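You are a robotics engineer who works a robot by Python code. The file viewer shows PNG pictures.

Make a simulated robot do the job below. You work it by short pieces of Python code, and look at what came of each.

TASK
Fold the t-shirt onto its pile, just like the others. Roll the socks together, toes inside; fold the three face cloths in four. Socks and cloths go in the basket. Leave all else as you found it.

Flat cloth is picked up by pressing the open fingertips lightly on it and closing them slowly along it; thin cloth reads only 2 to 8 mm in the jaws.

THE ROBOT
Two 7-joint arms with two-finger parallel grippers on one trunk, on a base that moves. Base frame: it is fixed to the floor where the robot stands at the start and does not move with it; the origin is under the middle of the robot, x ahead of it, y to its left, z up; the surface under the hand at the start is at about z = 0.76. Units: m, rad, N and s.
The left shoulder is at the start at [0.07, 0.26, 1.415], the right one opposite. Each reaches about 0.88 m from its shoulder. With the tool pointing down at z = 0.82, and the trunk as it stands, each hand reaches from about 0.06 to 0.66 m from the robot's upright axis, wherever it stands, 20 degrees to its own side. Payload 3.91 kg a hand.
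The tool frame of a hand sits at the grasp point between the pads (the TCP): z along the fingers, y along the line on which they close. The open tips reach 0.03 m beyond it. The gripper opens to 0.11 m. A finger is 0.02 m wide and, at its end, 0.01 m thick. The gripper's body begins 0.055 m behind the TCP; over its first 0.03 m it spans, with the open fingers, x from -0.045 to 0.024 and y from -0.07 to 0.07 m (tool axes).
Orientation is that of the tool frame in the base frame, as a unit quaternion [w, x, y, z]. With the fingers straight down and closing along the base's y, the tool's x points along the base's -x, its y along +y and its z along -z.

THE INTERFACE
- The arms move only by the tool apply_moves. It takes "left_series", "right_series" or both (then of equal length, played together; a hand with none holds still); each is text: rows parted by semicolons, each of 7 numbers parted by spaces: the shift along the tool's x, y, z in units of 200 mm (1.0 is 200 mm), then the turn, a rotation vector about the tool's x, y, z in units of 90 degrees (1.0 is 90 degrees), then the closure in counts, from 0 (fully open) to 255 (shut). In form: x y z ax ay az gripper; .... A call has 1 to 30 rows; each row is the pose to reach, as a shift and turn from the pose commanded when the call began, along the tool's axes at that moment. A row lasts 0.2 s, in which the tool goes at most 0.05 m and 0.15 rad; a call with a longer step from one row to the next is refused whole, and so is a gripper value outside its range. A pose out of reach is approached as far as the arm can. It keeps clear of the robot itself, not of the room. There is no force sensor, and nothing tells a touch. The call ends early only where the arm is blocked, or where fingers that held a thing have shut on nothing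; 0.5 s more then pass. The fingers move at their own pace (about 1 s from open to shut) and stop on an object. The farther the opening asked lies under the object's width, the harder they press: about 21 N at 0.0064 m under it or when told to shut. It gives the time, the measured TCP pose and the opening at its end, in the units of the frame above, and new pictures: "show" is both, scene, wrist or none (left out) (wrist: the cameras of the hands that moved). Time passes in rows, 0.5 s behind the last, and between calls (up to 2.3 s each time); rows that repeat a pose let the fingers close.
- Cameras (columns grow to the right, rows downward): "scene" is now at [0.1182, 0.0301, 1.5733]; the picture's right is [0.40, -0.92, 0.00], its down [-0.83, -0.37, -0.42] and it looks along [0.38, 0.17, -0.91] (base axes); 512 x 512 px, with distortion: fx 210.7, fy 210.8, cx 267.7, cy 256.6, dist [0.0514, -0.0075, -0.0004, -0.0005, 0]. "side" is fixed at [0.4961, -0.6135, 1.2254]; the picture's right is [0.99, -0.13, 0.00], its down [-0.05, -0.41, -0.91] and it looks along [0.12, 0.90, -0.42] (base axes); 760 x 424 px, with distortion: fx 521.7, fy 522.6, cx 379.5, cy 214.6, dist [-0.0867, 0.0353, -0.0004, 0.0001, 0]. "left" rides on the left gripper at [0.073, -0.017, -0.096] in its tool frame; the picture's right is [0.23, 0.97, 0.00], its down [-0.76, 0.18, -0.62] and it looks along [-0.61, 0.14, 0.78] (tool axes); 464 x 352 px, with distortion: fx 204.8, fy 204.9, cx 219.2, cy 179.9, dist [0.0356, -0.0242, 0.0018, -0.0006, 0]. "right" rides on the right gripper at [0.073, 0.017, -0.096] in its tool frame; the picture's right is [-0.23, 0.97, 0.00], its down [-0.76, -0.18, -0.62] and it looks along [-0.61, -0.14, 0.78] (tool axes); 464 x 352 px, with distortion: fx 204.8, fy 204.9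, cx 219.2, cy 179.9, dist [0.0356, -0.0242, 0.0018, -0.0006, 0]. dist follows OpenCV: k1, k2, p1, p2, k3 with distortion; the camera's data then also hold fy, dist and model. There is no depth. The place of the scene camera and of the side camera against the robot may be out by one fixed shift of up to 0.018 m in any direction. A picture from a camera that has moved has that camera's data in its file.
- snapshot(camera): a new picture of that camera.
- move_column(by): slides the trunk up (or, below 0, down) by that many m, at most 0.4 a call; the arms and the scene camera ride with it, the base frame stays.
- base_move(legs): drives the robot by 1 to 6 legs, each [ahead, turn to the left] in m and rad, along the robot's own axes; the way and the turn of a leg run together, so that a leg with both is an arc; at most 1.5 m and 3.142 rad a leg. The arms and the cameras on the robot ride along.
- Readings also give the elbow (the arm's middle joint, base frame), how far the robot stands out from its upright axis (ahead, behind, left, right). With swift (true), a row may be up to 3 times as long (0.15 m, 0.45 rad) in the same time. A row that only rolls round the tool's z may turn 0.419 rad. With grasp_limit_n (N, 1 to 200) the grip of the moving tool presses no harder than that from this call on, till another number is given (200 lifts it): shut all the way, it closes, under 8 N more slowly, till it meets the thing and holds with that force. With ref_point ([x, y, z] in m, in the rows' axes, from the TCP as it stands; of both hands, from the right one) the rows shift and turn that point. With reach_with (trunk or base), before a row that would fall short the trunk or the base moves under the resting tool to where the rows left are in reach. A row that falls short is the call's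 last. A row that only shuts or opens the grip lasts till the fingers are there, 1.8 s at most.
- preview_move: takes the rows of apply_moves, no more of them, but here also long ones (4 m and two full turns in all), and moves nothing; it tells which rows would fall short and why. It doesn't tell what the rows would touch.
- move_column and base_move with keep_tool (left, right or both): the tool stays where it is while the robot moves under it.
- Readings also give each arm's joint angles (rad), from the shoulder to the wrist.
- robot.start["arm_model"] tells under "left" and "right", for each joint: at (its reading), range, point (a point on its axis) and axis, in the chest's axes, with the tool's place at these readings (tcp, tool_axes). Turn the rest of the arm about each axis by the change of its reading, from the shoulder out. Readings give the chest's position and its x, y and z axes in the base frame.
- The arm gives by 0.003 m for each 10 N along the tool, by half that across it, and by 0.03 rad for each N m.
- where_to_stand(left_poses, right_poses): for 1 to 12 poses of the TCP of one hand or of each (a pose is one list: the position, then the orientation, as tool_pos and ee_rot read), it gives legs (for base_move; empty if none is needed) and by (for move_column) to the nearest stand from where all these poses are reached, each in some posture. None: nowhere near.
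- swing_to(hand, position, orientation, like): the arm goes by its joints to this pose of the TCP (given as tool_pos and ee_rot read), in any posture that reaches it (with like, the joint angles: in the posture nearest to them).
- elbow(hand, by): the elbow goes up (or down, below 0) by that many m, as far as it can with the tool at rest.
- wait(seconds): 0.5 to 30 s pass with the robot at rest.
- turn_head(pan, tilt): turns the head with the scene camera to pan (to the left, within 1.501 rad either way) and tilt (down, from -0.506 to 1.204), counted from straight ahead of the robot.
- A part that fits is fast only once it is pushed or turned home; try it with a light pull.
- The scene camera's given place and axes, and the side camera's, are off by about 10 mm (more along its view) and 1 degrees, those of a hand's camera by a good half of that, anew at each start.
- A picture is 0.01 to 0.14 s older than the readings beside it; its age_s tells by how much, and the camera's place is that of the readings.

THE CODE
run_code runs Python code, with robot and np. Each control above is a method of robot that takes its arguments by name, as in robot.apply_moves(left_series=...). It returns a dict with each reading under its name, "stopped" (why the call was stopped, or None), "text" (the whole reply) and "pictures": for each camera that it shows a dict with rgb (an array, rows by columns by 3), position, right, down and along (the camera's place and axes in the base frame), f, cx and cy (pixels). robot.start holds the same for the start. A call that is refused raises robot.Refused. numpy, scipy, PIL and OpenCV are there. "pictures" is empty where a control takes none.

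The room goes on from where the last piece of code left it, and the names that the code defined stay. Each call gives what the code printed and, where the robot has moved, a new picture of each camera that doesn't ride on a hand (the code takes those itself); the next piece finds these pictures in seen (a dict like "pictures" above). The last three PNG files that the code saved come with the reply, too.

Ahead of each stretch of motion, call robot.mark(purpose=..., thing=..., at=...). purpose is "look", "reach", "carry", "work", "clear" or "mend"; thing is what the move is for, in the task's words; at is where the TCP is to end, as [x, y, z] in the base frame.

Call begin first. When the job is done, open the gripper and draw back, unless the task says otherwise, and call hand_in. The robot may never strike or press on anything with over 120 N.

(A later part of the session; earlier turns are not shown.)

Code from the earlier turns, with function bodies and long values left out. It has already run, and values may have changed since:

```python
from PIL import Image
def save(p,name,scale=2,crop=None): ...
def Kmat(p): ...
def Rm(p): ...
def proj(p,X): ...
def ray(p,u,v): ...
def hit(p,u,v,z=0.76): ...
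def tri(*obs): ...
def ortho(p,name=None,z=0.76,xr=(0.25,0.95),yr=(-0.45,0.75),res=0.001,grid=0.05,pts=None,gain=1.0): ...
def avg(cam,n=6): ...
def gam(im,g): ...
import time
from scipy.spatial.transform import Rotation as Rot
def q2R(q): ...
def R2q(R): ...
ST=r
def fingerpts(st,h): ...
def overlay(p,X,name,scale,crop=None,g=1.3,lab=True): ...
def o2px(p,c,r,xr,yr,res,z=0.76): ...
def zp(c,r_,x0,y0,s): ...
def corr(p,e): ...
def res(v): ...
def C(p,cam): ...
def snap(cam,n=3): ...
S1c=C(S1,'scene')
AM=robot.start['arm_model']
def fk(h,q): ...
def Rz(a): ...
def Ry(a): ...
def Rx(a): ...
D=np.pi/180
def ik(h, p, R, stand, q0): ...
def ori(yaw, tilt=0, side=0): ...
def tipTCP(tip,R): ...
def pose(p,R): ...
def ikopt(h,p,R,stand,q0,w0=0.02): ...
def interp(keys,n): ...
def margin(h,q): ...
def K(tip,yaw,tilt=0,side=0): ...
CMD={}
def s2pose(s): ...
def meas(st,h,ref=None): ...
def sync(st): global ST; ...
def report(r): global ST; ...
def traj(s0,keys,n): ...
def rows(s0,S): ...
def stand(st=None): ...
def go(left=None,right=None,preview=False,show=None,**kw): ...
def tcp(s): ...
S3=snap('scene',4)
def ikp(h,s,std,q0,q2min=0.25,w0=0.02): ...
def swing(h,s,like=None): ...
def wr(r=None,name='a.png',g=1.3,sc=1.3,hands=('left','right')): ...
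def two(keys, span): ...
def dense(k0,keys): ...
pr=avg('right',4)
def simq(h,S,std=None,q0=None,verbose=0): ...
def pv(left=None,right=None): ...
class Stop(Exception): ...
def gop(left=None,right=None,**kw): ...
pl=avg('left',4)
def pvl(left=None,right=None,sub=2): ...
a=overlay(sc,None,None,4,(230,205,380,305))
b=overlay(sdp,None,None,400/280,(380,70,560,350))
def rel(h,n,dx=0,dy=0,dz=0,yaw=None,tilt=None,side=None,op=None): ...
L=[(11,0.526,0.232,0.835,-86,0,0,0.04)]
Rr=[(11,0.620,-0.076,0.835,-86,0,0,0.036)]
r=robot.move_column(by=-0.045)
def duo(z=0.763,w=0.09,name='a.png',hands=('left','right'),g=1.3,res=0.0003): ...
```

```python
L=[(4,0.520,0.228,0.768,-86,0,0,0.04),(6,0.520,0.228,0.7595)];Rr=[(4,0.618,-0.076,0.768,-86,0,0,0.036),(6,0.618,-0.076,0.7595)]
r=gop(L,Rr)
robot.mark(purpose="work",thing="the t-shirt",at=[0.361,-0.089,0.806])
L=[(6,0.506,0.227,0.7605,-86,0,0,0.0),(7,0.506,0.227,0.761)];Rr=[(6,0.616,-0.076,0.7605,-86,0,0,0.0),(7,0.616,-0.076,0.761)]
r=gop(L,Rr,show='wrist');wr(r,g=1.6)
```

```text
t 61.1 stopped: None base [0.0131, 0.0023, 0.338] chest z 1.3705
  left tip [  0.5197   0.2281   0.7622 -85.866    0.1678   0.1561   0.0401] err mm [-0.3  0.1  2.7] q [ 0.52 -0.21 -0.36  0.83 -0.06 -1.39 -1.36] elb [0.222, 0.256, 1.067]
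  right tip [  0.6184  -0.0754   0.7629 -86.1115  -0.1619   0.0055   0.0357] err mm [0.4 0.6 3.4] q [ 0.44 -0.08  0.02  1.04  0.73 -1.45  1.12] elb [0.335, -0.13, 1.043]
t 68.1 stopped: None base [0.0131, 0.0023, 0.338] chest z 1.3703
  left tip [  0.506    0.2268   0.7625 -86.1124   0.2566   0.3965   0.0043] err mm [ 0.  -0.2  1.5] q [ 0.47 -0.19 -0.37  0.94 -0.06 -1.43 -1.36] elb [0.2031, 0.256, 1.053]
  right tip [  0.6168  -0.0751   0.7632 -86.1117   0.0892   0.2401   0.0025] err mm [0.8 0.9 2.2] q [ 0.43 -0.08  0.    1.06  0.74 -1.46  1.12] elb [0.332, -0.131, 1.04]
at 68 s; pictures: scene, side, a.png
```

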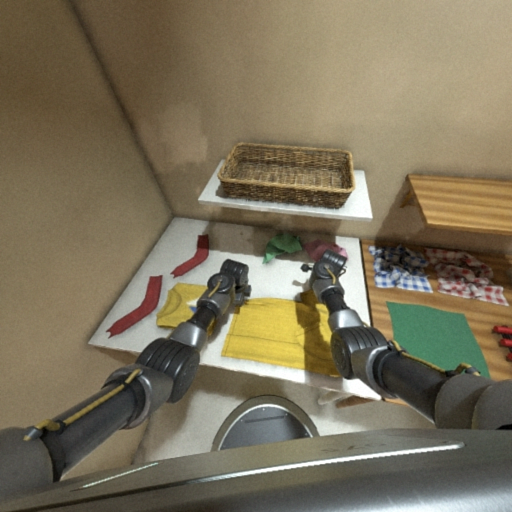

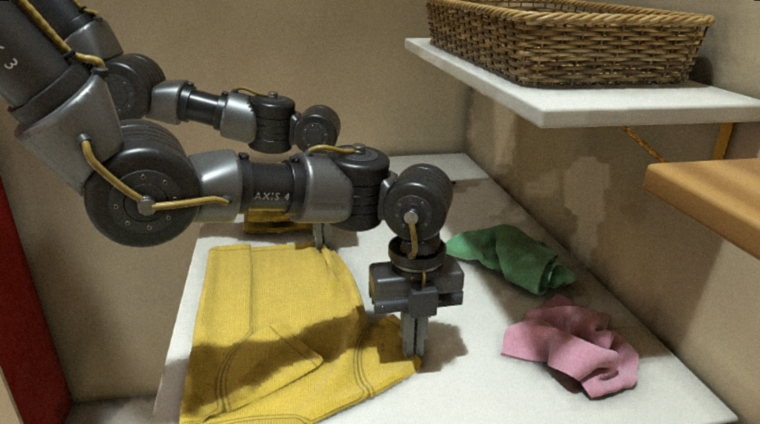

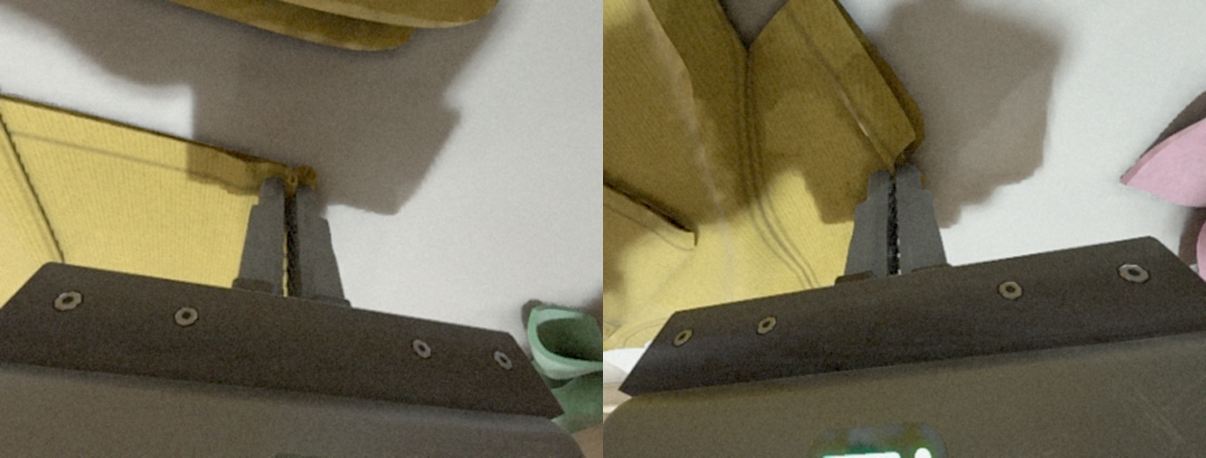

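```python
sc=snap('scene');sdp=snap('side')
k4=dict(z=0.764,xr=(0.25,0.68),yr=(-0.24,0.30),res=0.0008)
Image.fromarray(np.hstack([ortho(sc,**k4),ortho(sdp,**k4)])).save('a.png')
```

```text
at 68 s; pictures: a.png
```

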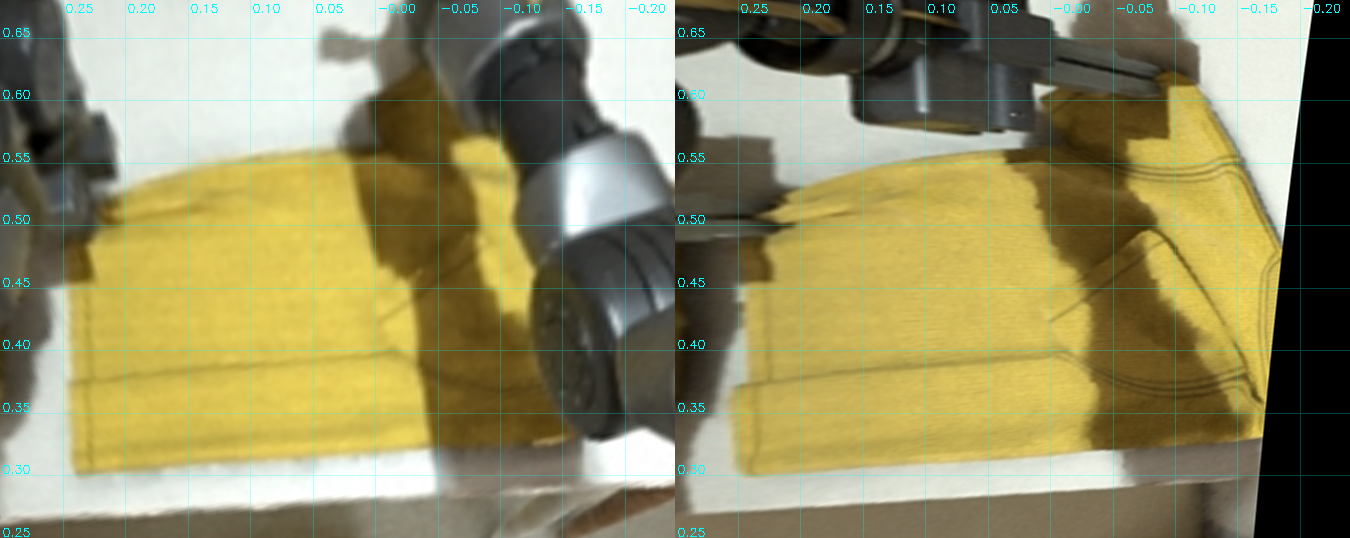

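```python
def arc(h,end,r,zend,n,side_end=None,tilt_end=None,prof=(0.86,0.93,0.88),z0=0.764):
    s=CMD[h];p0=s[:2];p1=np.array(end,float);ks=[]
    for f,ph,k in zip((0.28,0.5,0.72),(45,90,135),prof):
        t=0.5-0.5*k*np.cos(ph*D) if ph!=90 else 0.5
        z=z0+(zend-z0)*f*0.7+r*k*np.sin(ph*D)
        p=p0+(p1-p0)*t
        ks.append((f*n,p[0],p[1],z,None,None if tilt_end is None else s[4]+(tilt_end-s[4])*f,None if side_end is None else s[5]+(side_end-s[5])*f))
    ks.append((n,p1[0],p1[1],zend,None,tilt_end,side_end));return ks
L=arc('left',(0.444,0.224),0.038,0.774,22,30);Rr=arc('right',(0.383,-0.089),0.122,0.780,22,25)
print(np.round(traj(CMD['right'],Rr,22)[::3,[0,2,5]],3).tolist())
r=gop(L,Rr,show='wrist');wr(r,g=1.4)
sc=snap('scene');sdp=snap('side')
Image.fromarray(np.hstack([ortho(sc,**k4),ortho(sdp,**k4)])).save('b.png')
```

```text
[[0.613, 0.77, 0.658], [0.592, 0.812, 4.21], [0.561, 0.851, 7.955], [0.515, 0.88, 11.364], [0.467, 0.874, 14.773], [0.425, 0.847, 18.185], [0.397, 0.808, 22.309], [0.383, 0.78, 25.0]]
t 72.9 stopped: None base [0.0131, 0.0023, 0.338] chest z 1.3702
  left tip [  0.4439   0.2236   0.7745 -85.9081  -0.2511  29.8509   0.0042] err mm [-0.1 -0.4  0.5] q [ 0.11  0.14 -0.75  1.57  0.18 -1.09 -1.22] elb [0.044, 0.321, 0.997]
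  right tip [  0.3831  -0.0889   0.7804 -86.1135  -0.3113  24.6986   0.0025] err mm [0.1 0.1 0.4] q [ 0.4   0.63 -1.78  1.97  0.87 -1.41  2.72] elb [0.345, -0.367, 1.069]
at 73 s; pictures: scene, side, a.png, b.png
```

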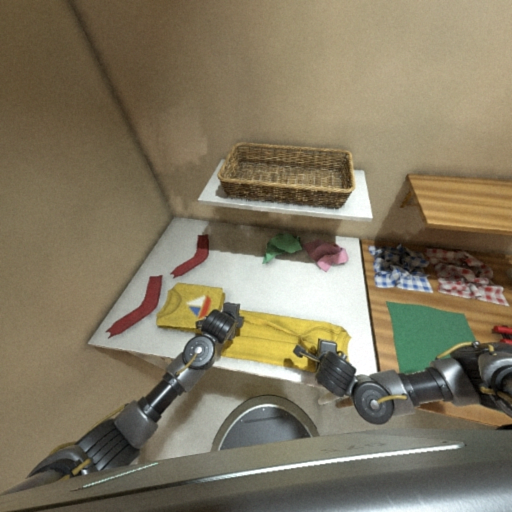

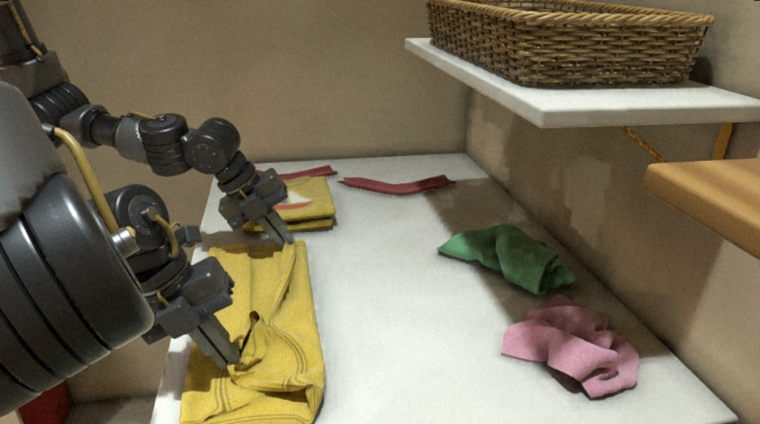

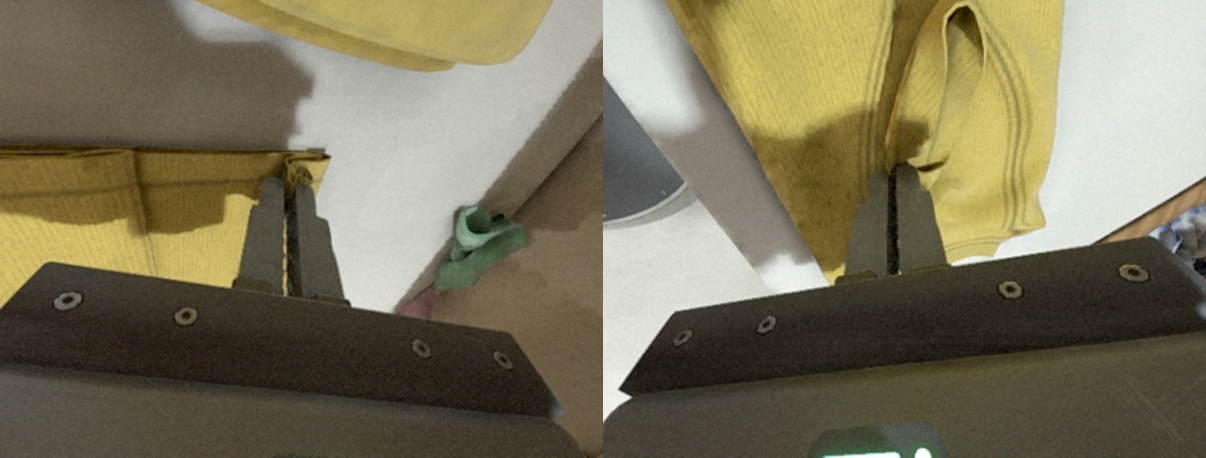

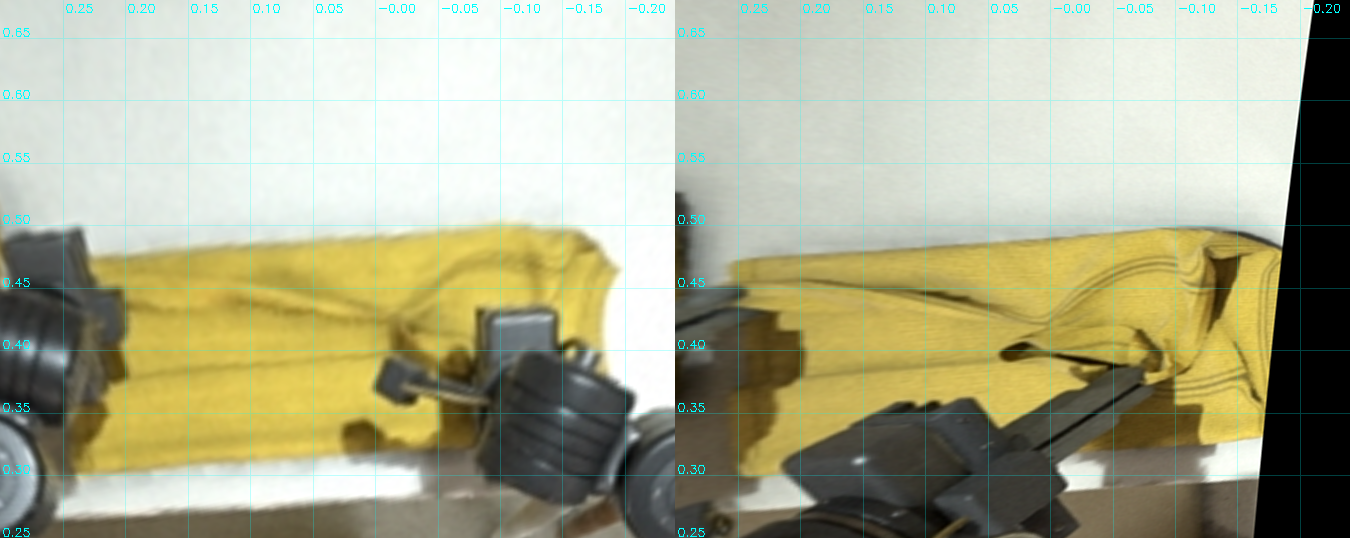

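```python
robot.mark(purpose="clear",thing="the t-shirt",at=[0.35,-0.09,0.85])
L=[rel('left',4,-0.006,0,0.0,side=15,op=0.03)];Rr=[rel('right',4,-0.006,0,0.0,side=15,op=0.03)]
r=gop(L,Rr,show='wrist')
def wz(name='a.png',g=1.5,sc=2.6,hands=('left','right'),crop=(110,20,340,230)):
    Image.fromarray(np.hstack([overlay(avg(h,2),None,None,sc,crop,g) for h in hands])).save(name)
wz()
```

```text
t 74.5 stopped: None base [0.0131, 0.0023, 0.338] chest z 1.3702
  left tip [  0.4377   0.2233   0.7743 -86.0205   0.2011  15.118    0.0306] err mm [-0.3 -0.7  0.3] q [ 0.14  0.   -0.54  1.51 -0.04 -1.38 -1.26] elb [0.076, 0.283, 0.999]
  right tip [  0.3768  -0.0885   0.7807 -86.0915   0.1016  14.8698   0.0305] err mm [-0.2  0.5  0.7] q [-0.13  0.46 -0.86  2.    0.46 -1.45  2.32] elb [0.191, -0.367, 1.021]
at 75 s; pictures: scene, side, a.png
```

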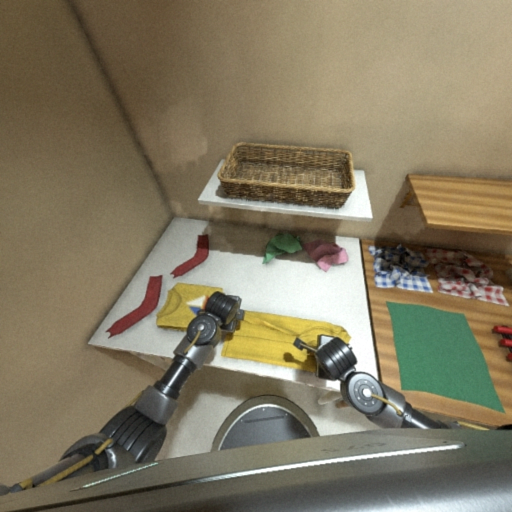

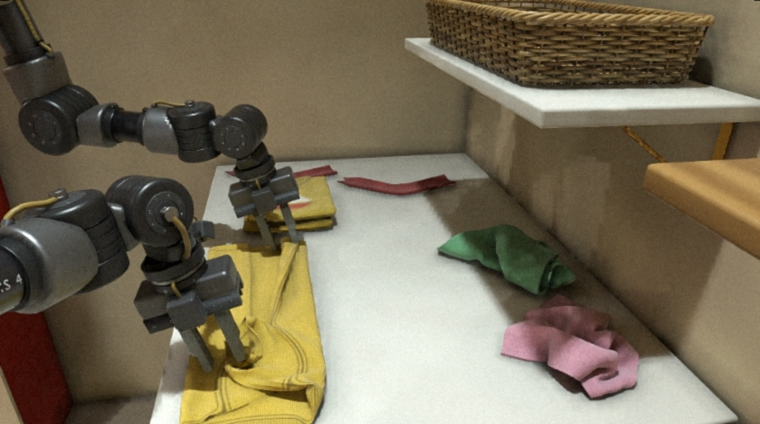

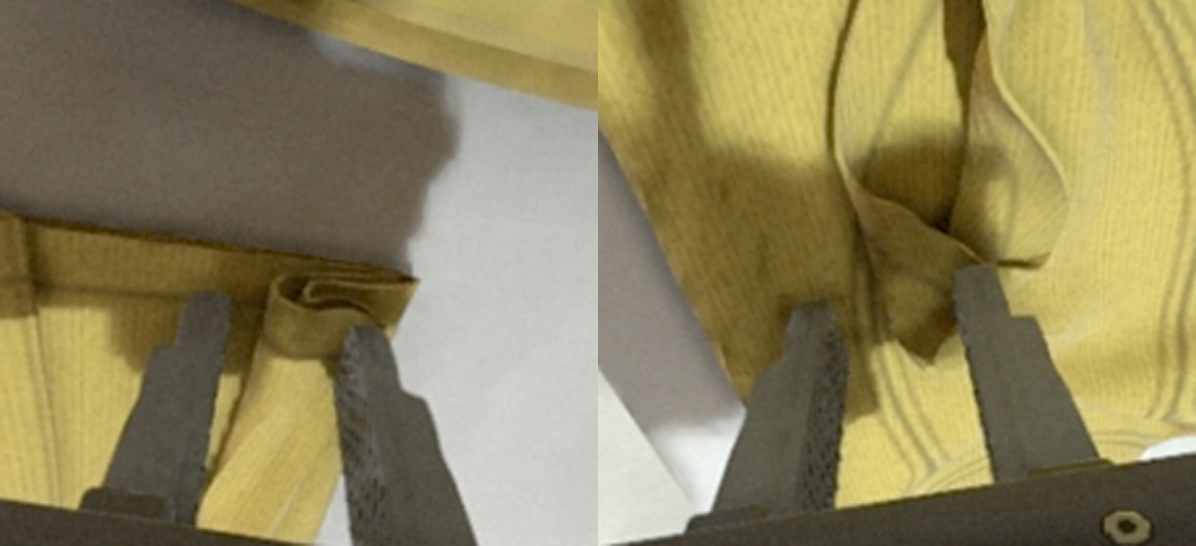

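```python
robot.mark(purpose="work",thing="the t-shirt",at=[0.33,-0.08,0.83])
L=[(4,0.440,0.224,0.7765,None,None,-8,0.03),(6,0.438,0.224,0.7712),(14,0.385,0.221,0.7708),(17,0.370,0.220,0.785),(21,0.365,0.22,0.84,None,None,0)]
Rr=[(4,0.392,-0.078,0.786,None,None,-8,0.03),(6,0.390,-0.078,0.7758),(14,0.335,-0.081,0.7752),(17,0.322,-0.082,0.79),(21,0.33,-0.082,0.84,None,None,0)]
r=gop(L,Rr);wz()
sc=snap('scene');sdp=snap('side')
Image.fromarray(np.hstack([ortho(sc,**k4),ortho(sdp,**k4)])).save('b.png')
```

```text
t 81.6 stopped: None base [0.0131, 0.0023, 0.338] chest z 1.37
  left tip [  0.3653   0.2197   0.8399 -85.7883   0.1738   0.3178   0.0306] err mm [ 0.3 -0.3 -0.1] q [ 1.16  0.22 -1.86  1.68 -1.23 -0.44  1.18] elb [0.3, 0.434, 1.212]
  right tip [  0.3298  -0.0815   0.8405 -86.1115   0.1619  -0.0055   0.0305] err mm [-0.2  0.5  0.5] q [-0.24  0.24 -0.53  2.18  0.26 -1.86  2.16] elb [0.13, -0.311, 1.003]
at 82 s; pictures: scene, side, a.png, b.png
```

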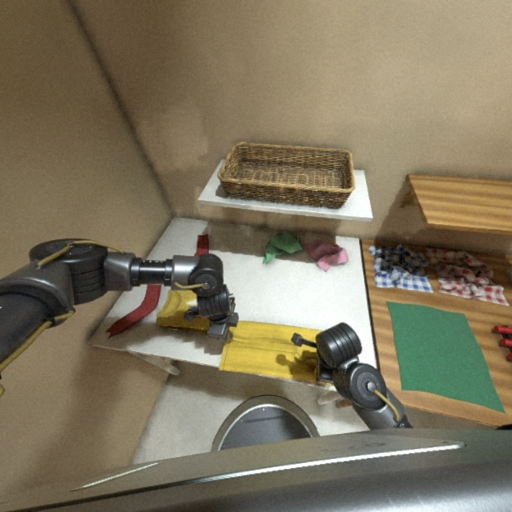

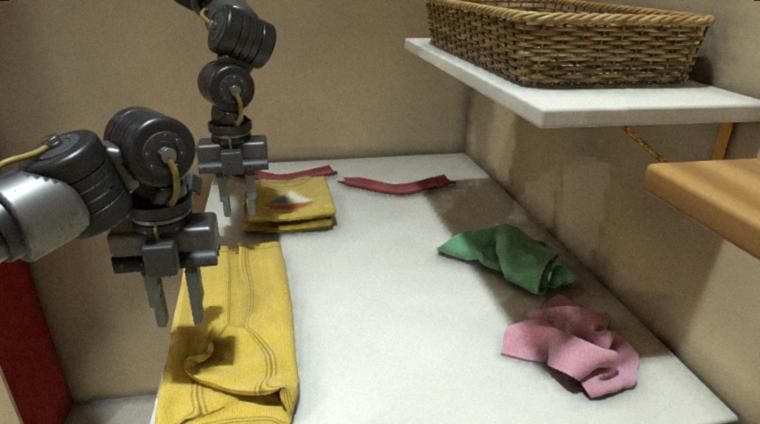

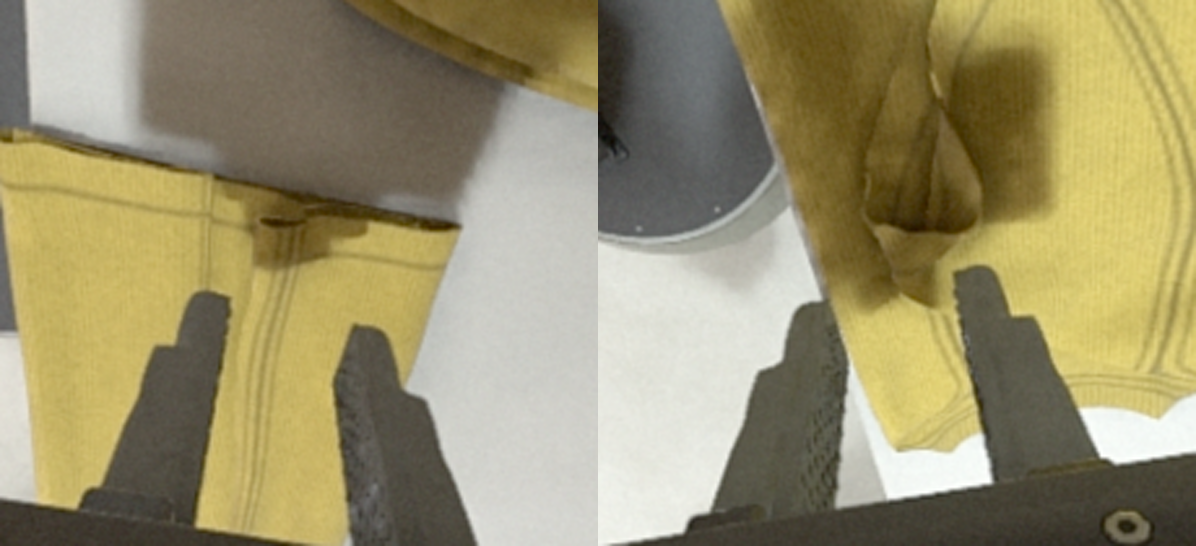

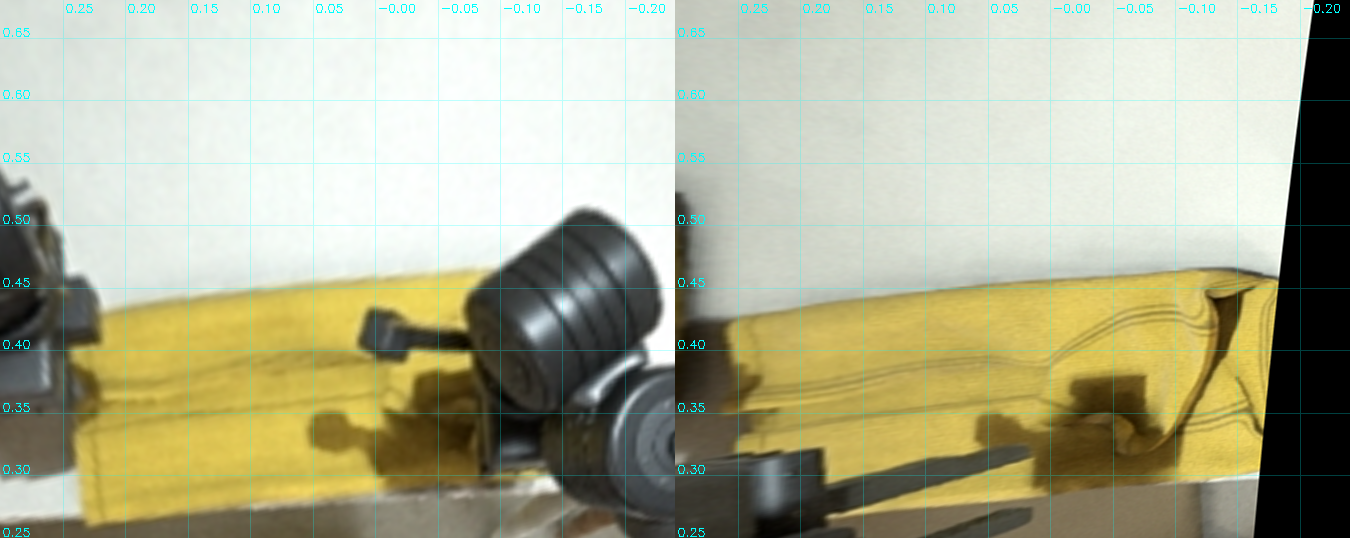

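```python
def segd(a,b,c,d):
    t=np.linspace(0,1,12)[:,None];A=a+(b-a)*t;B=c+(d-c)*t
    return np.linalg.norm(A[:,None]-B[None],axis=2).min()
def armgap(pl,pr):
    segs=lambda p:[(p[1],p[3],0.065),(p[3],p[5],0.048),(p[5],p[5]+(p[7]-p[5])*0.7,0.045)]
    return min(segd(a,b,c,d)-r1-r2 for a,b,r1 in segs(pl) for c,d,r2 in segs(pr))
seq=[('hem',[0.285,0.215,0.76,6,28,0],[0.405,0.227,0.76,6,-5,0]),('pile',[0.368,0.478,0.81,5,28,0],[0.49,0.488,0.81,5,-5,10]),
     ('col',[0.35,0.10,0.76,3,28,0],[0.48,0.105,0.76,3,-5,0]),('apex',[0.36,0.29,0.99,4,28,0],[0.485,0.30,0.99,4,-5,0]),('end',[0.368,0.455,0.825,5,28,-20],[0.49,0.465,0.825,5,-5,-20])]
for std in [(0.08,0.04,45*D,1.30),(0.09,0.07,45*D,1.33),(0.07,0.08,35*D,1.30),(0.10,0.10,50*D,1.35)]:
    print(std);ql=[0.3,0.3,-0.8,1.8,0.3,-1.5,0];qr=[0.5,0.1,-0.4,1.3,0.1,-1.6,1.0]
    for nm,a,b in seq:
        ql,el,pl_=ikp('left',a,std,ql,0.15);qr,er,pr_=ikp('right',b,std,qr,0.0)
        print(' ',nm,np.round(ql,2),round(el,3),np.round(qr,2),round(er,3),'gap',round(armgap(pl_,pr_),3))
```

```text
(0.08, 0.04, 0.7853981633974483, 1.3)
  hem [ 0.3   0.27 -1.73  1.98  0.9  -1.35  0.18] 0.0 [ 0.01 -0.01 -0.51  1.84  0.24 -1.9   0.96] 0.0 gap 0.079
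  pile [ 0.11 -0.33 -0.05  1.79  0.61 -1.52 -1.29] 0.0 [ 0.83 -0.22 -0.29  0.67 -0.97 -1.29  2.03] 0.0 gap 0.082
  col [ 0.13 -0.1  -1.66  1.66  1.15 -1.29 -0.22] 0.0 [-0.17 -0.01 -0.06  2.02  0.13 -1.92  0.67] 0.0 gap 0.068
  apex [ 1.13  0.11 -1.98  2.36  1.47 -2.01  0.13] 0.01 [ 0.33 -0.18 -0.28  1.86  0.   -2.01  1.04] 0.121 gap 0.059
  end [ 0.32 -0.18 -0.18  1.58  1.36 -2.   -1.85] 0.0 [ 1.01 -0.4  -0.28  0.27 -0.19 -1.65  1.35] 0.023 gap 0.076
(0.09, 0.07, 0.7853981633974483, 1.33)
  hem [ 0.14  0.22 -1.66  1.87  0.96 -1.22  0.03] 0.0 [-0.09 -0.   -0.45  1.84  0.16 -1.8   0.97] 0.0 gap 0.079
  pile [ 0.16  0.04 -0.15  1.72 -1.17 -1.24  0.67] 0.0 [ 0.71 -0.19 -0.3   0.81 -1.01 -1.31  2.06] 0.0 gap 0.082
  col [ 0.39 -0.07 -1.92  1.62  0.35 -1.37  0.9 ] 0.0 [-0.25 -0.01 -0.02  2.    0.18 -1.81  0.58] 0.0 gap 0.067
  apex [ 0.74  0.14 -1.62  2.33  0.89 -1.99  0.23] 0.0 [ 0.21 -0.14 -0.28  1.97 -0.   -2.01  1.02] 0.109 gap 0.056
  end [ 0.25 -0.24 -0.15  1.57  1.44 -1.92 -1.99] 0.0 [ 0.96 -0.4  -0.32  0.25 -0.12 -1.61  1.3 ] 0.008 gap 0.077
(0.07, 0.08, 0.6108652381980153, 1.3)
  hem [ 0.69  0.19 -2.19  2.01  0.55 -1.52  1.19] 0.0 [ 0.05 -0.02 -0.6   1.8   0.29 -1.9   0.84] 0.0 gap 0.079
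  pile [ 0.6   0.62 -1.04  1.93 -1.05 -0.93  1.69] 0.0 [ 0.91 -0.32 -0.45  0.5  -0.95 -1.16  1.99] 0.0 gap 0.082
  col [ 0.48 -0.05 -1.81  1.72 -0.05 -1.51  1.36] 0.0 [-0.1  -0.01 -0.12  1.96  0.09 -1.93  0.59] 0.0 gap 0.051
  apex [ 1.32  0.05 -2.23  2.46  1.47 -2.01  0.58] 0.004 [ 0.37 -0.23 -0.36  1.78 -0.   -2.01  0.97] 0.117 gap 0.051
  end [ 0.17 -0.1  -0.18  1.83  1.36 -2.   -1.69] 0.0 [ 0.87 -0.4  -0.33  0.52 -0.54 -1.72  1.56] 0.056 gap 0.093
(0.1, 0.1, 0.8726646259971648, 1.35)
  hem [-0.02  0.15 -1.54  1.77  0.86 -1.11 -0.1 ] 0.0 [-0.24  0.01 -0.32  1.91  0.1  -1.73  0.99] 0.0 gap 0.079
  pile [ 0.21  0.15 -0.52  1.68 -0.93 -1.14  0.72] 0.0 [ 0.51 -0.15 -0.09  1.09 -1.09 -1.47  2.04] 0.0 gap 0.082
  col [ 0.21 -0.14 -1.91  1.47  0.64 -1.24  0.48] 0.0 [-0.38 -0.01  0.04  2.03  0.43 -1.72  0.35] 0.0 gap 0.065
  apex [ 0.55  0.06 -1.53  2.26  0.64 -1.92  0.25] 0.0 [ 0.03 -0.08 -0.19  2.16 -0.   -2.01  1.  ] 0.104 gap 0.056
  end [ 0.22 -0.39 -0.1   1.51  1.45 -1.79 -2.14] 0.0 [ 0.67 -0.26 -0.35  0.79 -0.05 -1.86  1.25] 0.0 gap 0.078
at 82 s; pictures: none, as the robot has not moved
```

```python
def wts(L,Rr):
    a={}
    if L: a['left_poses']=[pose(*s2pose(np.array(s,float))) for s in L]
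    if Rr: a['right_poses']=[pose(*s2pose(np.array(s,float))) for s in Rr]
    r=robot.where_to_stand(**a)
    legs=r.get('legs')
    if legs is None: return r['text']
    x,y,th,z=stand()
    for a_,t in legs:
        x+=a_*np.cos(th+t/2);y+=a_*np.sin(th+t/2);th+=t
    return np.round([x,y,th/D,z+(r.get('by') or 0)],3)
Ls=dict(hem=[0.285,0.215,0.76,6,14,0],pile=[0.368,0.478,0.81,5,14,0],col=[0.355,0.09,0.76,3,14,0],apex=[0.36,0.29,0.98,4,20,10],end=[0.37,0.48,0.825,5,14,-20])
Rs=dict(hem=[0.405,0.227,0.76,186,6,0],pile=[0.49,0.488,0.81,185,6,0],col=[0.478,0.095,0.76,183,6,0],apex=[0.485,0.30,0.98,184,0,-20],end=[0.49,0.49,0.825,185,6,20])
for ks in (['hem'],['hem','pile'],['col'],['col','apex'],['apex','end'],['col','apex','end'],list(Ls)):
    print(ks,wts([Ls[k] for k in ks],[Rs[k] for k in ks]))
```

```text
['hem'] [ 0.015  0.002 34.377  1.27 ]
['hem', 'pile'] [ 0.106  0.193 34.32   1.27 ]
['col'] [ 0.015  0.002 19.366  1.27 ]
['col', 'apex'] [-0.056 -0.023 34.377  1.27 ]
['apex', 'end'] legs: None
by: None
['col', 'apex', 'end'] legs: None
by: None
['hem', 'pile', 'col', 'apex', 'end'] legs: None
by: None
at 82 s; pictures: scene, side
```

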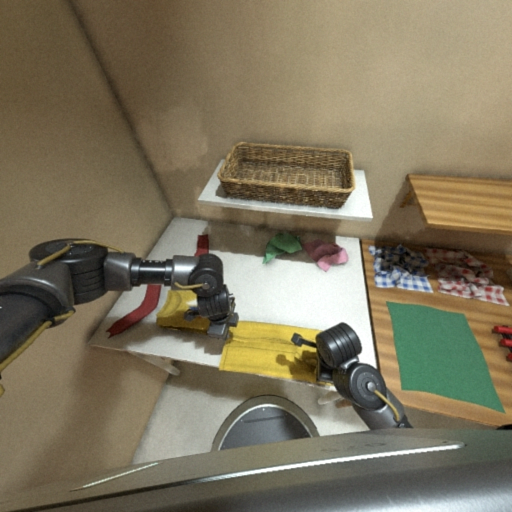

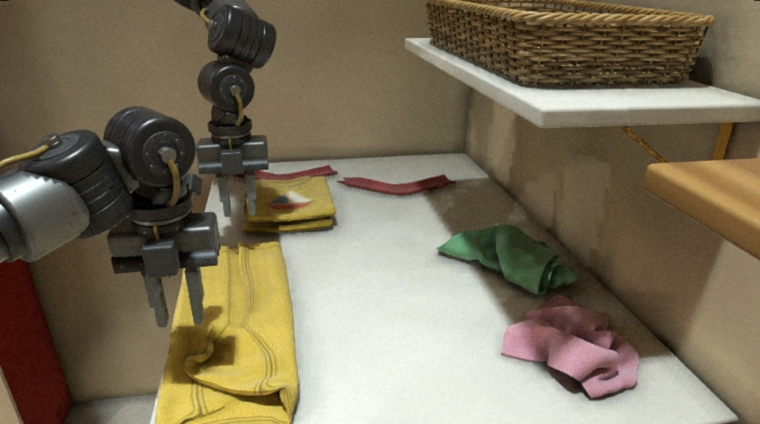

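```python
AX={h:np.array(AM[h]['axis'])/np.linalg.norm(AM[h]['axis'],axis=1)[:,None] for h in AM}
PT={h:np.array(AM[h]['point']) for h in AM};AT={h:np.array(AM[h]['at']) for h in AM};RG=np.array(AM['left']['range'])
def skew(a): return np.array([[0,-a[2],a[1]],[a[2],0,-a[0]],[-a[1],a[0],0]])
SK={h:[skew(a) for a in AX[h]] for h in AM};SK2={h:[k@k for k in SK[h]] for h in AM}
def fkb(h,Q):
    n=len(Q);R=np.tile(np.eye(3),(n,1,1));t=np.zeros((n,3));pts=np.zeros((n,8,3));axs=np.zeros((n,7,3))
    for i in range(7):
        pts[:,i]=R@PT[h][i]+t;axs[:,i]=R@AX[h][i];d=Q[:,i]-AT[h][i]
        Ri=np.eye(3)+np.sin(d)[:,None,None]*SK[h][i]+(1-np.cos(d))[:,None,None]*SK2[h][i]
        t=np.einsum('nij,nj->ni',R,PT[h][i]-Ri@PT[h][i])+t;R=R@Ri
    pts[:,7]=R@np.array(AM[h]['tcp'])+t
    return pts,R@np.array(AM[h]['tool_axes']).T,axs
def ikb(h,Pc_,Rc_,Q,it=40):
    Q=Q.copy()
    for k in range(it):
        pts,R,axs=fkb(h,Q);t=pts[:,7]
        e=np.hstack([Pc_-t,0.3*Rot.from_matrix(Rc_@R.transpose(0,2,1)).as_rotvec()])
        J=np.concatenate([np.cross(axs,t[:,None]-pts[:,:7]),0.3*axs],2).transpose(0,2,1)
        dq=np.einsum('nji,nj->ni',J,np.linalg.solve(J@J.transpose(0,2,1)+2e-4*np.eye(6),e[...,None])[...,0])
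        dq*=np.minimum(1,0.4/np.maximum(np.abs(dq).max(1),1e-9))[:,None]
        Q=np.clip(Q+dq,RG[:,0],RG[:,1])
    return Q,np.linalg.norm(e,axis=1),pts
def marg(Q,pts):
    m=np.minimum(Q-RG[:,0],RG[:,1]-Q);m[:,3]=np.minimum(m[:,3],Q[:,3]-0.35)
    body=Q[:,1]-np.maximum(0.02-0.42*np.maximum(Q[:,0]-0.12,0),-0.4)
    fr=np.where(np.abs(pts[:,4:7,1])<0.24,(pts[:,4:7,0]-0.19)*4,1).min(1)
    return np.minimum(np.minimum(m.min(1),body*1.5),fr)
rng=np.random.default_rng(0)
SEED=np.column_stack([rng.uniform(-0.3,1.2,24),rng.uniform(0,0.9,24),rng.uniform(-1.9,0.2,24),rng.uniform(1,2.2,24),rng.uniform(-1.2,1.2,24),rng.uniform(-1.8,-0.6,24),rng.uniform(-2.2,2.2,24)])
def best(h,s,stands,ret=False):
    p,R=s2pose(np.array(s,float));Pc_=[];Rc_=[]
    for x,y,th,z in stands:
        Rb=Rz(th);Pc_.append(Rb.T@(p-[x,y,z]));Rc_.append(Rb.T@R)
    ns=len(SEED)
    Q,e,pts=ikb(h,np.repeat(Pc_,ns,0),np.repeat(Rc_,ns,0),np.tile(SEED,(len(stands),1)))
    m=np.where(e<0.002,marg(Q,pts),-0.2-e).reshape(len(stands),ns)
    if ret:
        o=np.argsort(-m[0]);return Q[o],m[0][o],pts[o]@Rz(stands[0][2]).T+[stands[0][0],stands[0][1],stands[0][3]]
    return m.max(1)
Ls=dict(hem=[0.285,0.215,0.76,6,14,0],pile=[0.368,0.478,0.81,5,14,5],col=[0.355,0.09,0.76,3,14,0],apex=[0.36,0.29,0.98,4,20,20],end=[0.37,0.48,0.825,5,14,-10])
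Rs=dict(hem=[0.405,0.227,0.76,186,6,0],pile=[0.49,0.488,0.81,185,6,-10],col=[0.478,0.095,0.76,183,6,0],apex=[0.485,0.30,0.98,184,0,-30],end=[0.49,0.49,0.825,185,6,10])
G=[(x,y,th*D) for x in(0.0,0.06,0.12) for y in(0.0,0.07,0.14,0.21) for th in(20,32,44,56)];ZS=(1.2,1.27,1.34,1.42)
stands=[(*g,z) for g in G for z in ZS];t0=time.time();M={}
for k in Ls: M[k]=np.minimum(best('left',Ls[k],stands),best('right',Rs[k],stands)).reshape(len(G),len(ZS))
print(time.time()-t0)
tot=np.min([M[k].max(1) for k in Ls],0)
for i in np.argsort(-tot)[:10]: print(np.round([G[i][0],G[i][1],G[i][2]/D],2),[(k,round(M[k][i].max(),2),ZS[M[k][i].argmax()]) for k in Ls])
```

```text
9.042991161346436
[ 0.12  0.   56.  ] [('hem', np.float64(0.19), 1.42), ('pile', np.float64(0.31), 1.34), ('col', np.float64(-0.06), 1.42), ('apex', np.float64(0.16), 1.42), ('end', np.float64(0.09), 1.27)]
[ 0.06  0.   56.  ] [('hem', np.float64(0.32), 1.42), ('pile', np.float64(0.3), 1.34), ('col', np.float64(-0.2), 1.34), ('apex', np.float64(0.21), 1.42), ('end', np.float64(0.04), 1.27)]
[ 0.12  0.07 56.  ] [('hem', np.float64(-0.05), 1.42), ('pile', np.float64(0.52), 1.42), ('col', np.float64(-0.2), 1.34), ('apex', np.float64(0.07), 1.42), ('end', np.float64(0.11), 1.34)]
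[ 0.06  0.14 44.  ] [('hem', np.float64(-0.07), 1.42), ('pile', np.float64(0.43), 1.42), ('col', np.float64(-0.2), 1.42), ('apex', np.float64(0.0), 1.42), ('end', np.float64(0.05), 1.2)]
[ 0.06  0.07 44.  ] [('hem', np.float64(0.12), 1.42), ('pile', np.float64(0.2), 1.34), ('col', np.float64(-0.2), 1.2), ('apex', np.float64(0.05), 1.42), ('end', np.float64(0.0), 1.27)]
[ 0.12  0.14 56.  ] [('hem', np.float64(-0.2), 1.2), ('pile', np.float64(0.51), 1.42), ('col', np.float64(-0.2), 1.34), ('apex', np.float64(-0.14), 1.42), ('end', np.float64(0.38), 1.42)]
[ 0.12  0.07 44.  ] [('hem', np.float64(-0.05), 1.34), ('pile', np.float64(0.16), 1.27), ('col', np.float64(-0.19), 1.34), ('apex', np.float64(-0.2), 1.42), ('end', np.float64(-0.05), 1.27)]
[ 0.06  0.07 56.  ] [('hem', np.float64(0.09), 1.42), ('pile', np.float64(0.37), 1.42), ('col', np.float64(-0.21), 1.27), ('apex', np.float64(0.08), 1.42), ('end', np.float64(0.21), 1.34)]
[ 0.  0. 56.] [('hem', np.float64(0.16), 1.34), ('pile', np.float64(0.25), 1.27), ('col', np.float64(-0.21), 1.2), ('apex', np.float64(0.02), 1.34), ('end', np.float64(0.04), 1.2)]
[ 0.    0.14 32.  ] [('hem', np.float64(0.13), 1.42), ('pile', np.float64(0.19), 1.27), ('col', np.float64(-0.2), 1.27), ('apex', np.float64(0.0), 1.42), ('end', np.float64(-0.21), 1.2)]
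at 82 s; pictures: none, as the robot has not moved
```

```python
G=[(x,y,th*D) for x in(-0.04,0.03,0.10) for y in(-0.08,0.0,0.08,0.16,0.24) for th in(5,20,35,50)]
stands=[(*g,z) for g in G for z in ZS];M={}
for k in Ls: M[k]=np.minimum(best('left',Ls[k],stands),best('right',Rs[k],stands)).reshape(len(G),len(ZS))
for i in range(len(G)):
    v=[M[k][i].max() for k in Ls]
    if sum(x>0.03 for x in v)>=3 or (v[2]>0.05): print(np.round([G[i][0],G[i][1],G[i][2]/D],2),' '.join('%s %.2f@%.2f'%(k,M[k][i].max(),ZS[M[k][i].argmax()]) for k in Ls))
```

```text
[-0.04 -0.08 20.  ] hem -0.27@1.20 pile -0.49@1.20 col 0.21@1.27 apex 0.04@1.42 end -0.55@1.20
[-0.04 -0.08 35.  ] hem 0.19@1.27 pile -0.33@1.20 col 0.23@1.34 apex 0.27@1.42 end -0.40@1.20
[-0.04  0.    5.  ] hem -0.33@1.27 pile -0.55@1.20 col 0.13@1.20 apex 0.00@1.20 end -0.62@1.20
[-0.04  0.   20.  ] hem 0.12@1.27 pile -0.41@1.20 col 0.26@1.34 apex 0.09@1.42 end -0.49@1.20
[-0.04  0.08  5.  ] hem 0.06@1.20 pile -0.46@1.20 col 0.18@1.27 apex 0.14@1.42 end -0.54@1.20
[-0.04  0.08 35.  ] hem 0.23@1.34 pile 0.07@1.20 col -0.20@1.27 apex 0.12@1.42 end -0.24@1.20
[ 0.03 -0.08 20.  ] hem -0.28@1.27 pile -0.50@1.20 col 0.25@1.27 apex 0.15@1.42 end -0.56@1.20
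[ 0.03 -0.08 35.  ] hem 0.24@1.27 pile -0.36@1.27 col 0.35@1.42 apex 0.20@1.42 end -0.42@1.20
[ 0.03 -0.08 50.  ] hem 0.46@1.42 pile -0.22@1.20 col 0.06@1.34 apex 0.29@1.42 end -0.28@1.20
[0.03 0.   5.  ] hem -0.30@1.20 pile -0.57@1.27 col 0.18@1.27 apex 0.00@1.42 end -0.63@1.20
[ 0.03  0.   20.  ] hem 0.11@1.27 pile -0.41@1.20 col 0.37@1.42 apex 0.02@1.42 end -0.51@1.27
[ 0.03  0.   35.  ] hem 0.36@1.42 pile -0.29@1.34 col 0.09@1.34 apex 0.10@1.42 end -0.34@1.20
[ 0.03  0.   50.  ] hem 0.35@1.42 pile 0.13@1.27 col -0.18@1.34 apex 0.20@1.42 end -0.21@1.20
[0.03 0.08 5.  ] hem 0.07@1.27 pile -0.49@1.27 col 0.24@1.42 apex 0.02@1.42 end -0.57@1.27
[ 0.03  0.08 50.  ] hem 0.11@1.42 pile 0.28@1.34 col -0.20@1.34 apex 0.10@1.42 end 0.13@1.34
[ 0.1  -0.08 20.  ] hem -0.27@1.20 pile -0.51@1.20 col 0.23@1.34 apex 0.16@1.42 end -0.57@1.20
[ 0.1  -0.08 35.  ] hem 0.15@1.34 pile -0.38@1.20 col 0.29@1.42 apex 0.17@1.42 end -0.44@1.27
[ 0.1  -0.08 50.  ] hem 0.41@1.42 pile -0.21@1.20 col 0.22@1.34 apex 0.24@1.42 end -0.28@1.20
[0.1 0.  5. ] hem -0.27@1.20 pile -0.60@1.34 col 0.08@1.34 apex 0.00@1.42 end -0.66@1.27
[ 0.1  0.  20. ] hem 0.02@1.34 pile -0.45@1.27 col 0.12@1.34 apex -0.20@1.42 end -0.52@1.27
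[ 0.1  0.  35. ] hem 0.15@1.42 pile -0.30@1.20 col 0.10@1.42 apex 0.04@1.42 end -0.37@1.27
[ 0.1  0.  50. ] hem 0.22@1.42 pile 0.11@1.27 col -0.03@1.42 apex 0.13@1.42 end -0.01@1.20
[ 0.1   0.08 50.  ] hem -0.02@1.42 pile 0.32@1.42 col -0.20@1.34 apex 0.04@1.42 end 0.04@1.34
at 82 s; pictures: none, as the robot has not moved
```

```python
robot.mark(purpose="reach",thing="the t-shirt",at=[0.405,0.227,0.79])
r=robot.base_move(legs=[[0.045,0.64]]);sync(r);report(r)
r=robot.turn_head(pan=-0.45,tilt=0.95);sync(r)
def options(h,path,std=None,n=6,top=4):
    # postures at path[0] ranked by the least margin along a min-motion run through path
    std=std or stand();Q,m,pts=best(h,path[0],[std],True);Q=Q[m>-0.1]
    if not len(Q): print(h,'none');return []
    Rb=Rz(std[2]);o=np.array([std[0],std[1],std[3]]);Qs=Q.copy();mm=np.full(len(Q),9.)
    for a,b in zip([path[0]]+list(path[:-1]),path):
        for t in np.linspace(0,1,n+1)[1:]:
            p,R=s2pose(np.array(a,float)*(1-t)+np.array(b,float)*t)
            Qs,e,pp=ikb(h,np.tile(Rb.T@(p-o),(len(Q),1)),np.tile(Rb.T@R,(len(Q),1,1)),Qs,8)
            mm=np.minimum(mm,np.where(e<0.002,marg(Qs,pp),-0.2-e))
    out=[]
    for i in np.argsort(-mm):
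        if all(np.abs(Q[i]-q).max()>0.25 for q in out):
            out.append(Q[i]);pe=fkb(h,Q[i:i+1])[0][0]@Rb.T+o
            print(h,round(mm[i],2),np.round(Q[i],2),'->',np.round(Qs[i],2),'elb',np.round(pe[3],2))
            if len(out)>=top: break
    return out
oL=options('left',[[0.285,0.23,0.80,6,14,0],Ls['hem'],[0.32,0.3,0.83,6,14,5],Ls['pile']])
oR=options('right',[[0.405,0.24,0.80,186,6,0],Rs['hem'],[0.44,0.31,0.83,186,6,-5],Rs['pile']])
oR2=options('right',[[0.405,0.24,0.80,6,-6,0],[0.405,0.227,0.76,6,-6,0],[0.44,0.31,0.83,6,-6,5],[0.49,0.488,0.81,5,-6,10]])
sc=snap('scene');ortho(sc,'a.png',z=0.765,xr=(0.22,0.62),yr=(-0.25,0.58),res=0.0008)
```

```text
t 84.2 stopped: None base [0.0485, 0.0266, 0.985] chest z 1.3697
  left tip [  0.1964   0.4146   0.8404 -48.5184   0.1618   0.1986   0.0306] err mm [0. 0. 0.] q [ 1.16  0.22 -1.86  1.68 -1.23 -0.44  1.18] elb [0.015, 0.545, 1.212]
  right tip [  0.3509   0.1541   0.8398 -48.7741   0.0473  -0.1043   0.0305] err mm [0. 0. 0.] q [-0.24  0.23 -0.53  2.18  0.26 -1.86  2.16] elb [0.33, -0.149, 1.003]
left 0.06 [ 0.64 -0.04 -1.5   1.56 -1.28 -1.07  1.98] -> [ 0.94  0.01 -1.41  1.01 -1.   -0.66  1.36] elb [0.03 0.39 1.07]
left -0.11 [ 0.26 -0.05 -1.    1.57 -1.2  -1.4   1.35] -> [ 0.72 -0.02 -0.93  1.01 -0.98 -1.    0.94] elb [-0.03  0.3   1.01]
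left -0.12 [ 0.1  -0.03 -0.95  1.66 -0.6  -1.48  0.68] -> [ 0.51 -0.1  -0.58  1.11 -0.67 -1.27  0.38] elb [-0.07  0.26  1.  ]
left -0.13 [ 0.07 -0.02 -1.01  1.68 -0.18 -1.49  0.32] -> [ 0.43 -0.16 -0.5   1.16 -0.34 -1.34 -0.02] elb [-0.08  0.25  0.99]
right 0.37 [ 1.22  0.43 -2.15  1.77 -0.84 -0.35  0.56] -> [ 1.24  0.05 -2.13  0.72 -0.74  0.25  0.19] elb [0.6  0.14 1.23]
right 0.24 [ 1.01  0.52 -1.78  1.74 -1.1  -0.46  0.43] -> [ 1.15  0.06 -1.78  0.59 -0.93  0.07 -0.1 ] elb [0.6  0.09 1.18]
right 0.07 [ 1.37  0.3  -2.47  1.79 -0.58 -0.28  0.69] -> [ 1.31  0.02 -2.42  0.81 -0.52  0.35  0.46] elb [0.58 0.19 1.27]
right 0.04 [ 0.71  0.51 -1.26  1.68 -1.43 -0.64  0.29] -> [ 1.05  0.05 -1.28  0.45 -1.06 -0.27 -0.47] elb [0.57 0.05 1.11]
right 0.14 [ 1.28  0.39 -2.26  1.77 -0.75 -0.33 -2.54] -> [ 1.26  0.05 -2.23  0.75 -0.67  0.29 -2.86] elb [0.59 0.16 1.25]
right 0.0 [ 1.41  0.24 -2.57  1.79 -0.49 -0.26 -2.41] -> [ 1.33  0.01 -2.5   0.82 -0.46  0.37 -2.62] elb [0.57 0.2  1.29]
right -0.14 [-0.03  0.02 -0.31  1.8   0.43 -1.83  0.76] -> [ 0.63 -0.25  0.08  0.85  0.33 -1.38  0.65] elb [ 0.31 -0.04  0.99]
right -0.15 [ 0.01  0.07 -0.43  1.78  0.68 -1.84  0.64] -> [ 0.65 -0.28  0.11  0.81  0.49 -1.35  0.49] elb [ 0.33 -0.04  0.99]
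at 85 s; pictures: scene, side, a.png
```

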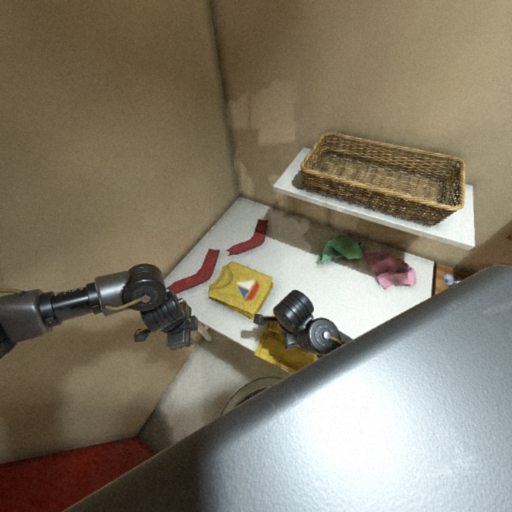

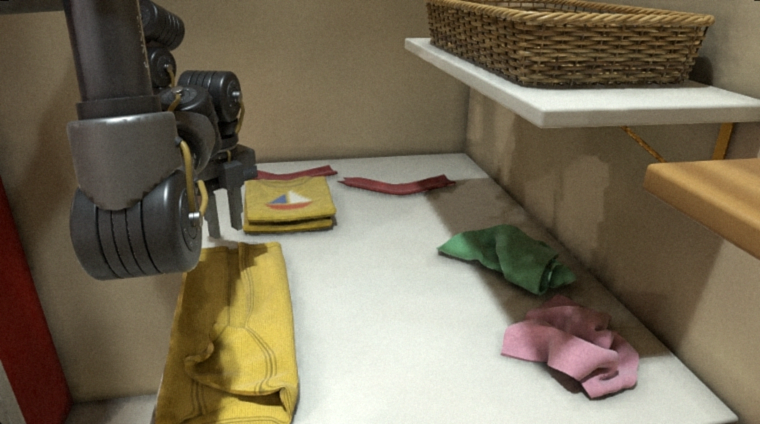

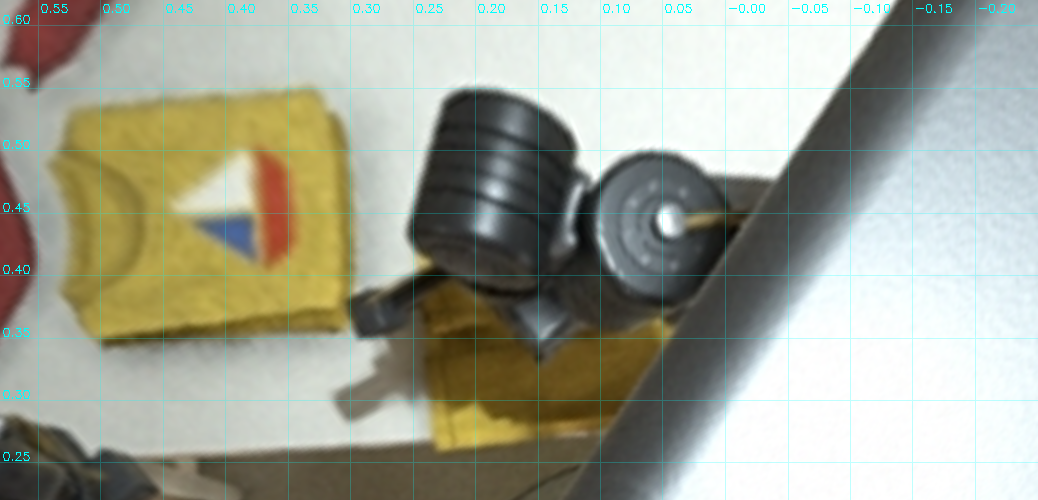

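```python
for tl,tr,yr in ((20,-8,6),(14,-6,6),(14,6,186)):
    sg=1 if yr<90 else -1
    L=[(14,0.285,0.235,0.80,6,tl,0,0.036),(18,0.285,0.222,0.76),(24,0.30,0.27,0.82),(36,0.36,0.44,0.835,5,tl,10),(42,0.368,0.485,0.81)]
    Rr=[(14,0.405,0.245,0.80,yr,tr,0,0.036),(18,0.405,0.233,0.76),(24,0.42,0.28,0.82),(36,0.48,0.45,0.835,yr-1,tr,10*sg),(42,0.488,0.495,0.81)]
    print(tl,tr,yr,pvl(L,Rr))
```

```text
20 -8 6 right hand would fall short: row 17.. (row 17: the arm would meet the robot's body; short by 0.01 m and 0.017 rad; another posture of the arm reaches the last pose)
14 -6 6 right hand would fall short: row 17.. (row 17: the arm would meet the robot's body; short by 0.009 m and 0.017 rad; another posture of the arm reaches the last pose)
14 6 186 right hand would fall short: row 5.. (row 5: joint 6, 7 at its end (1 is at the shoulder); short by 0.004 m and 1.274 rad; another posture of the arm reaches the last pose)
at 85 s; pictures: scene, side
```

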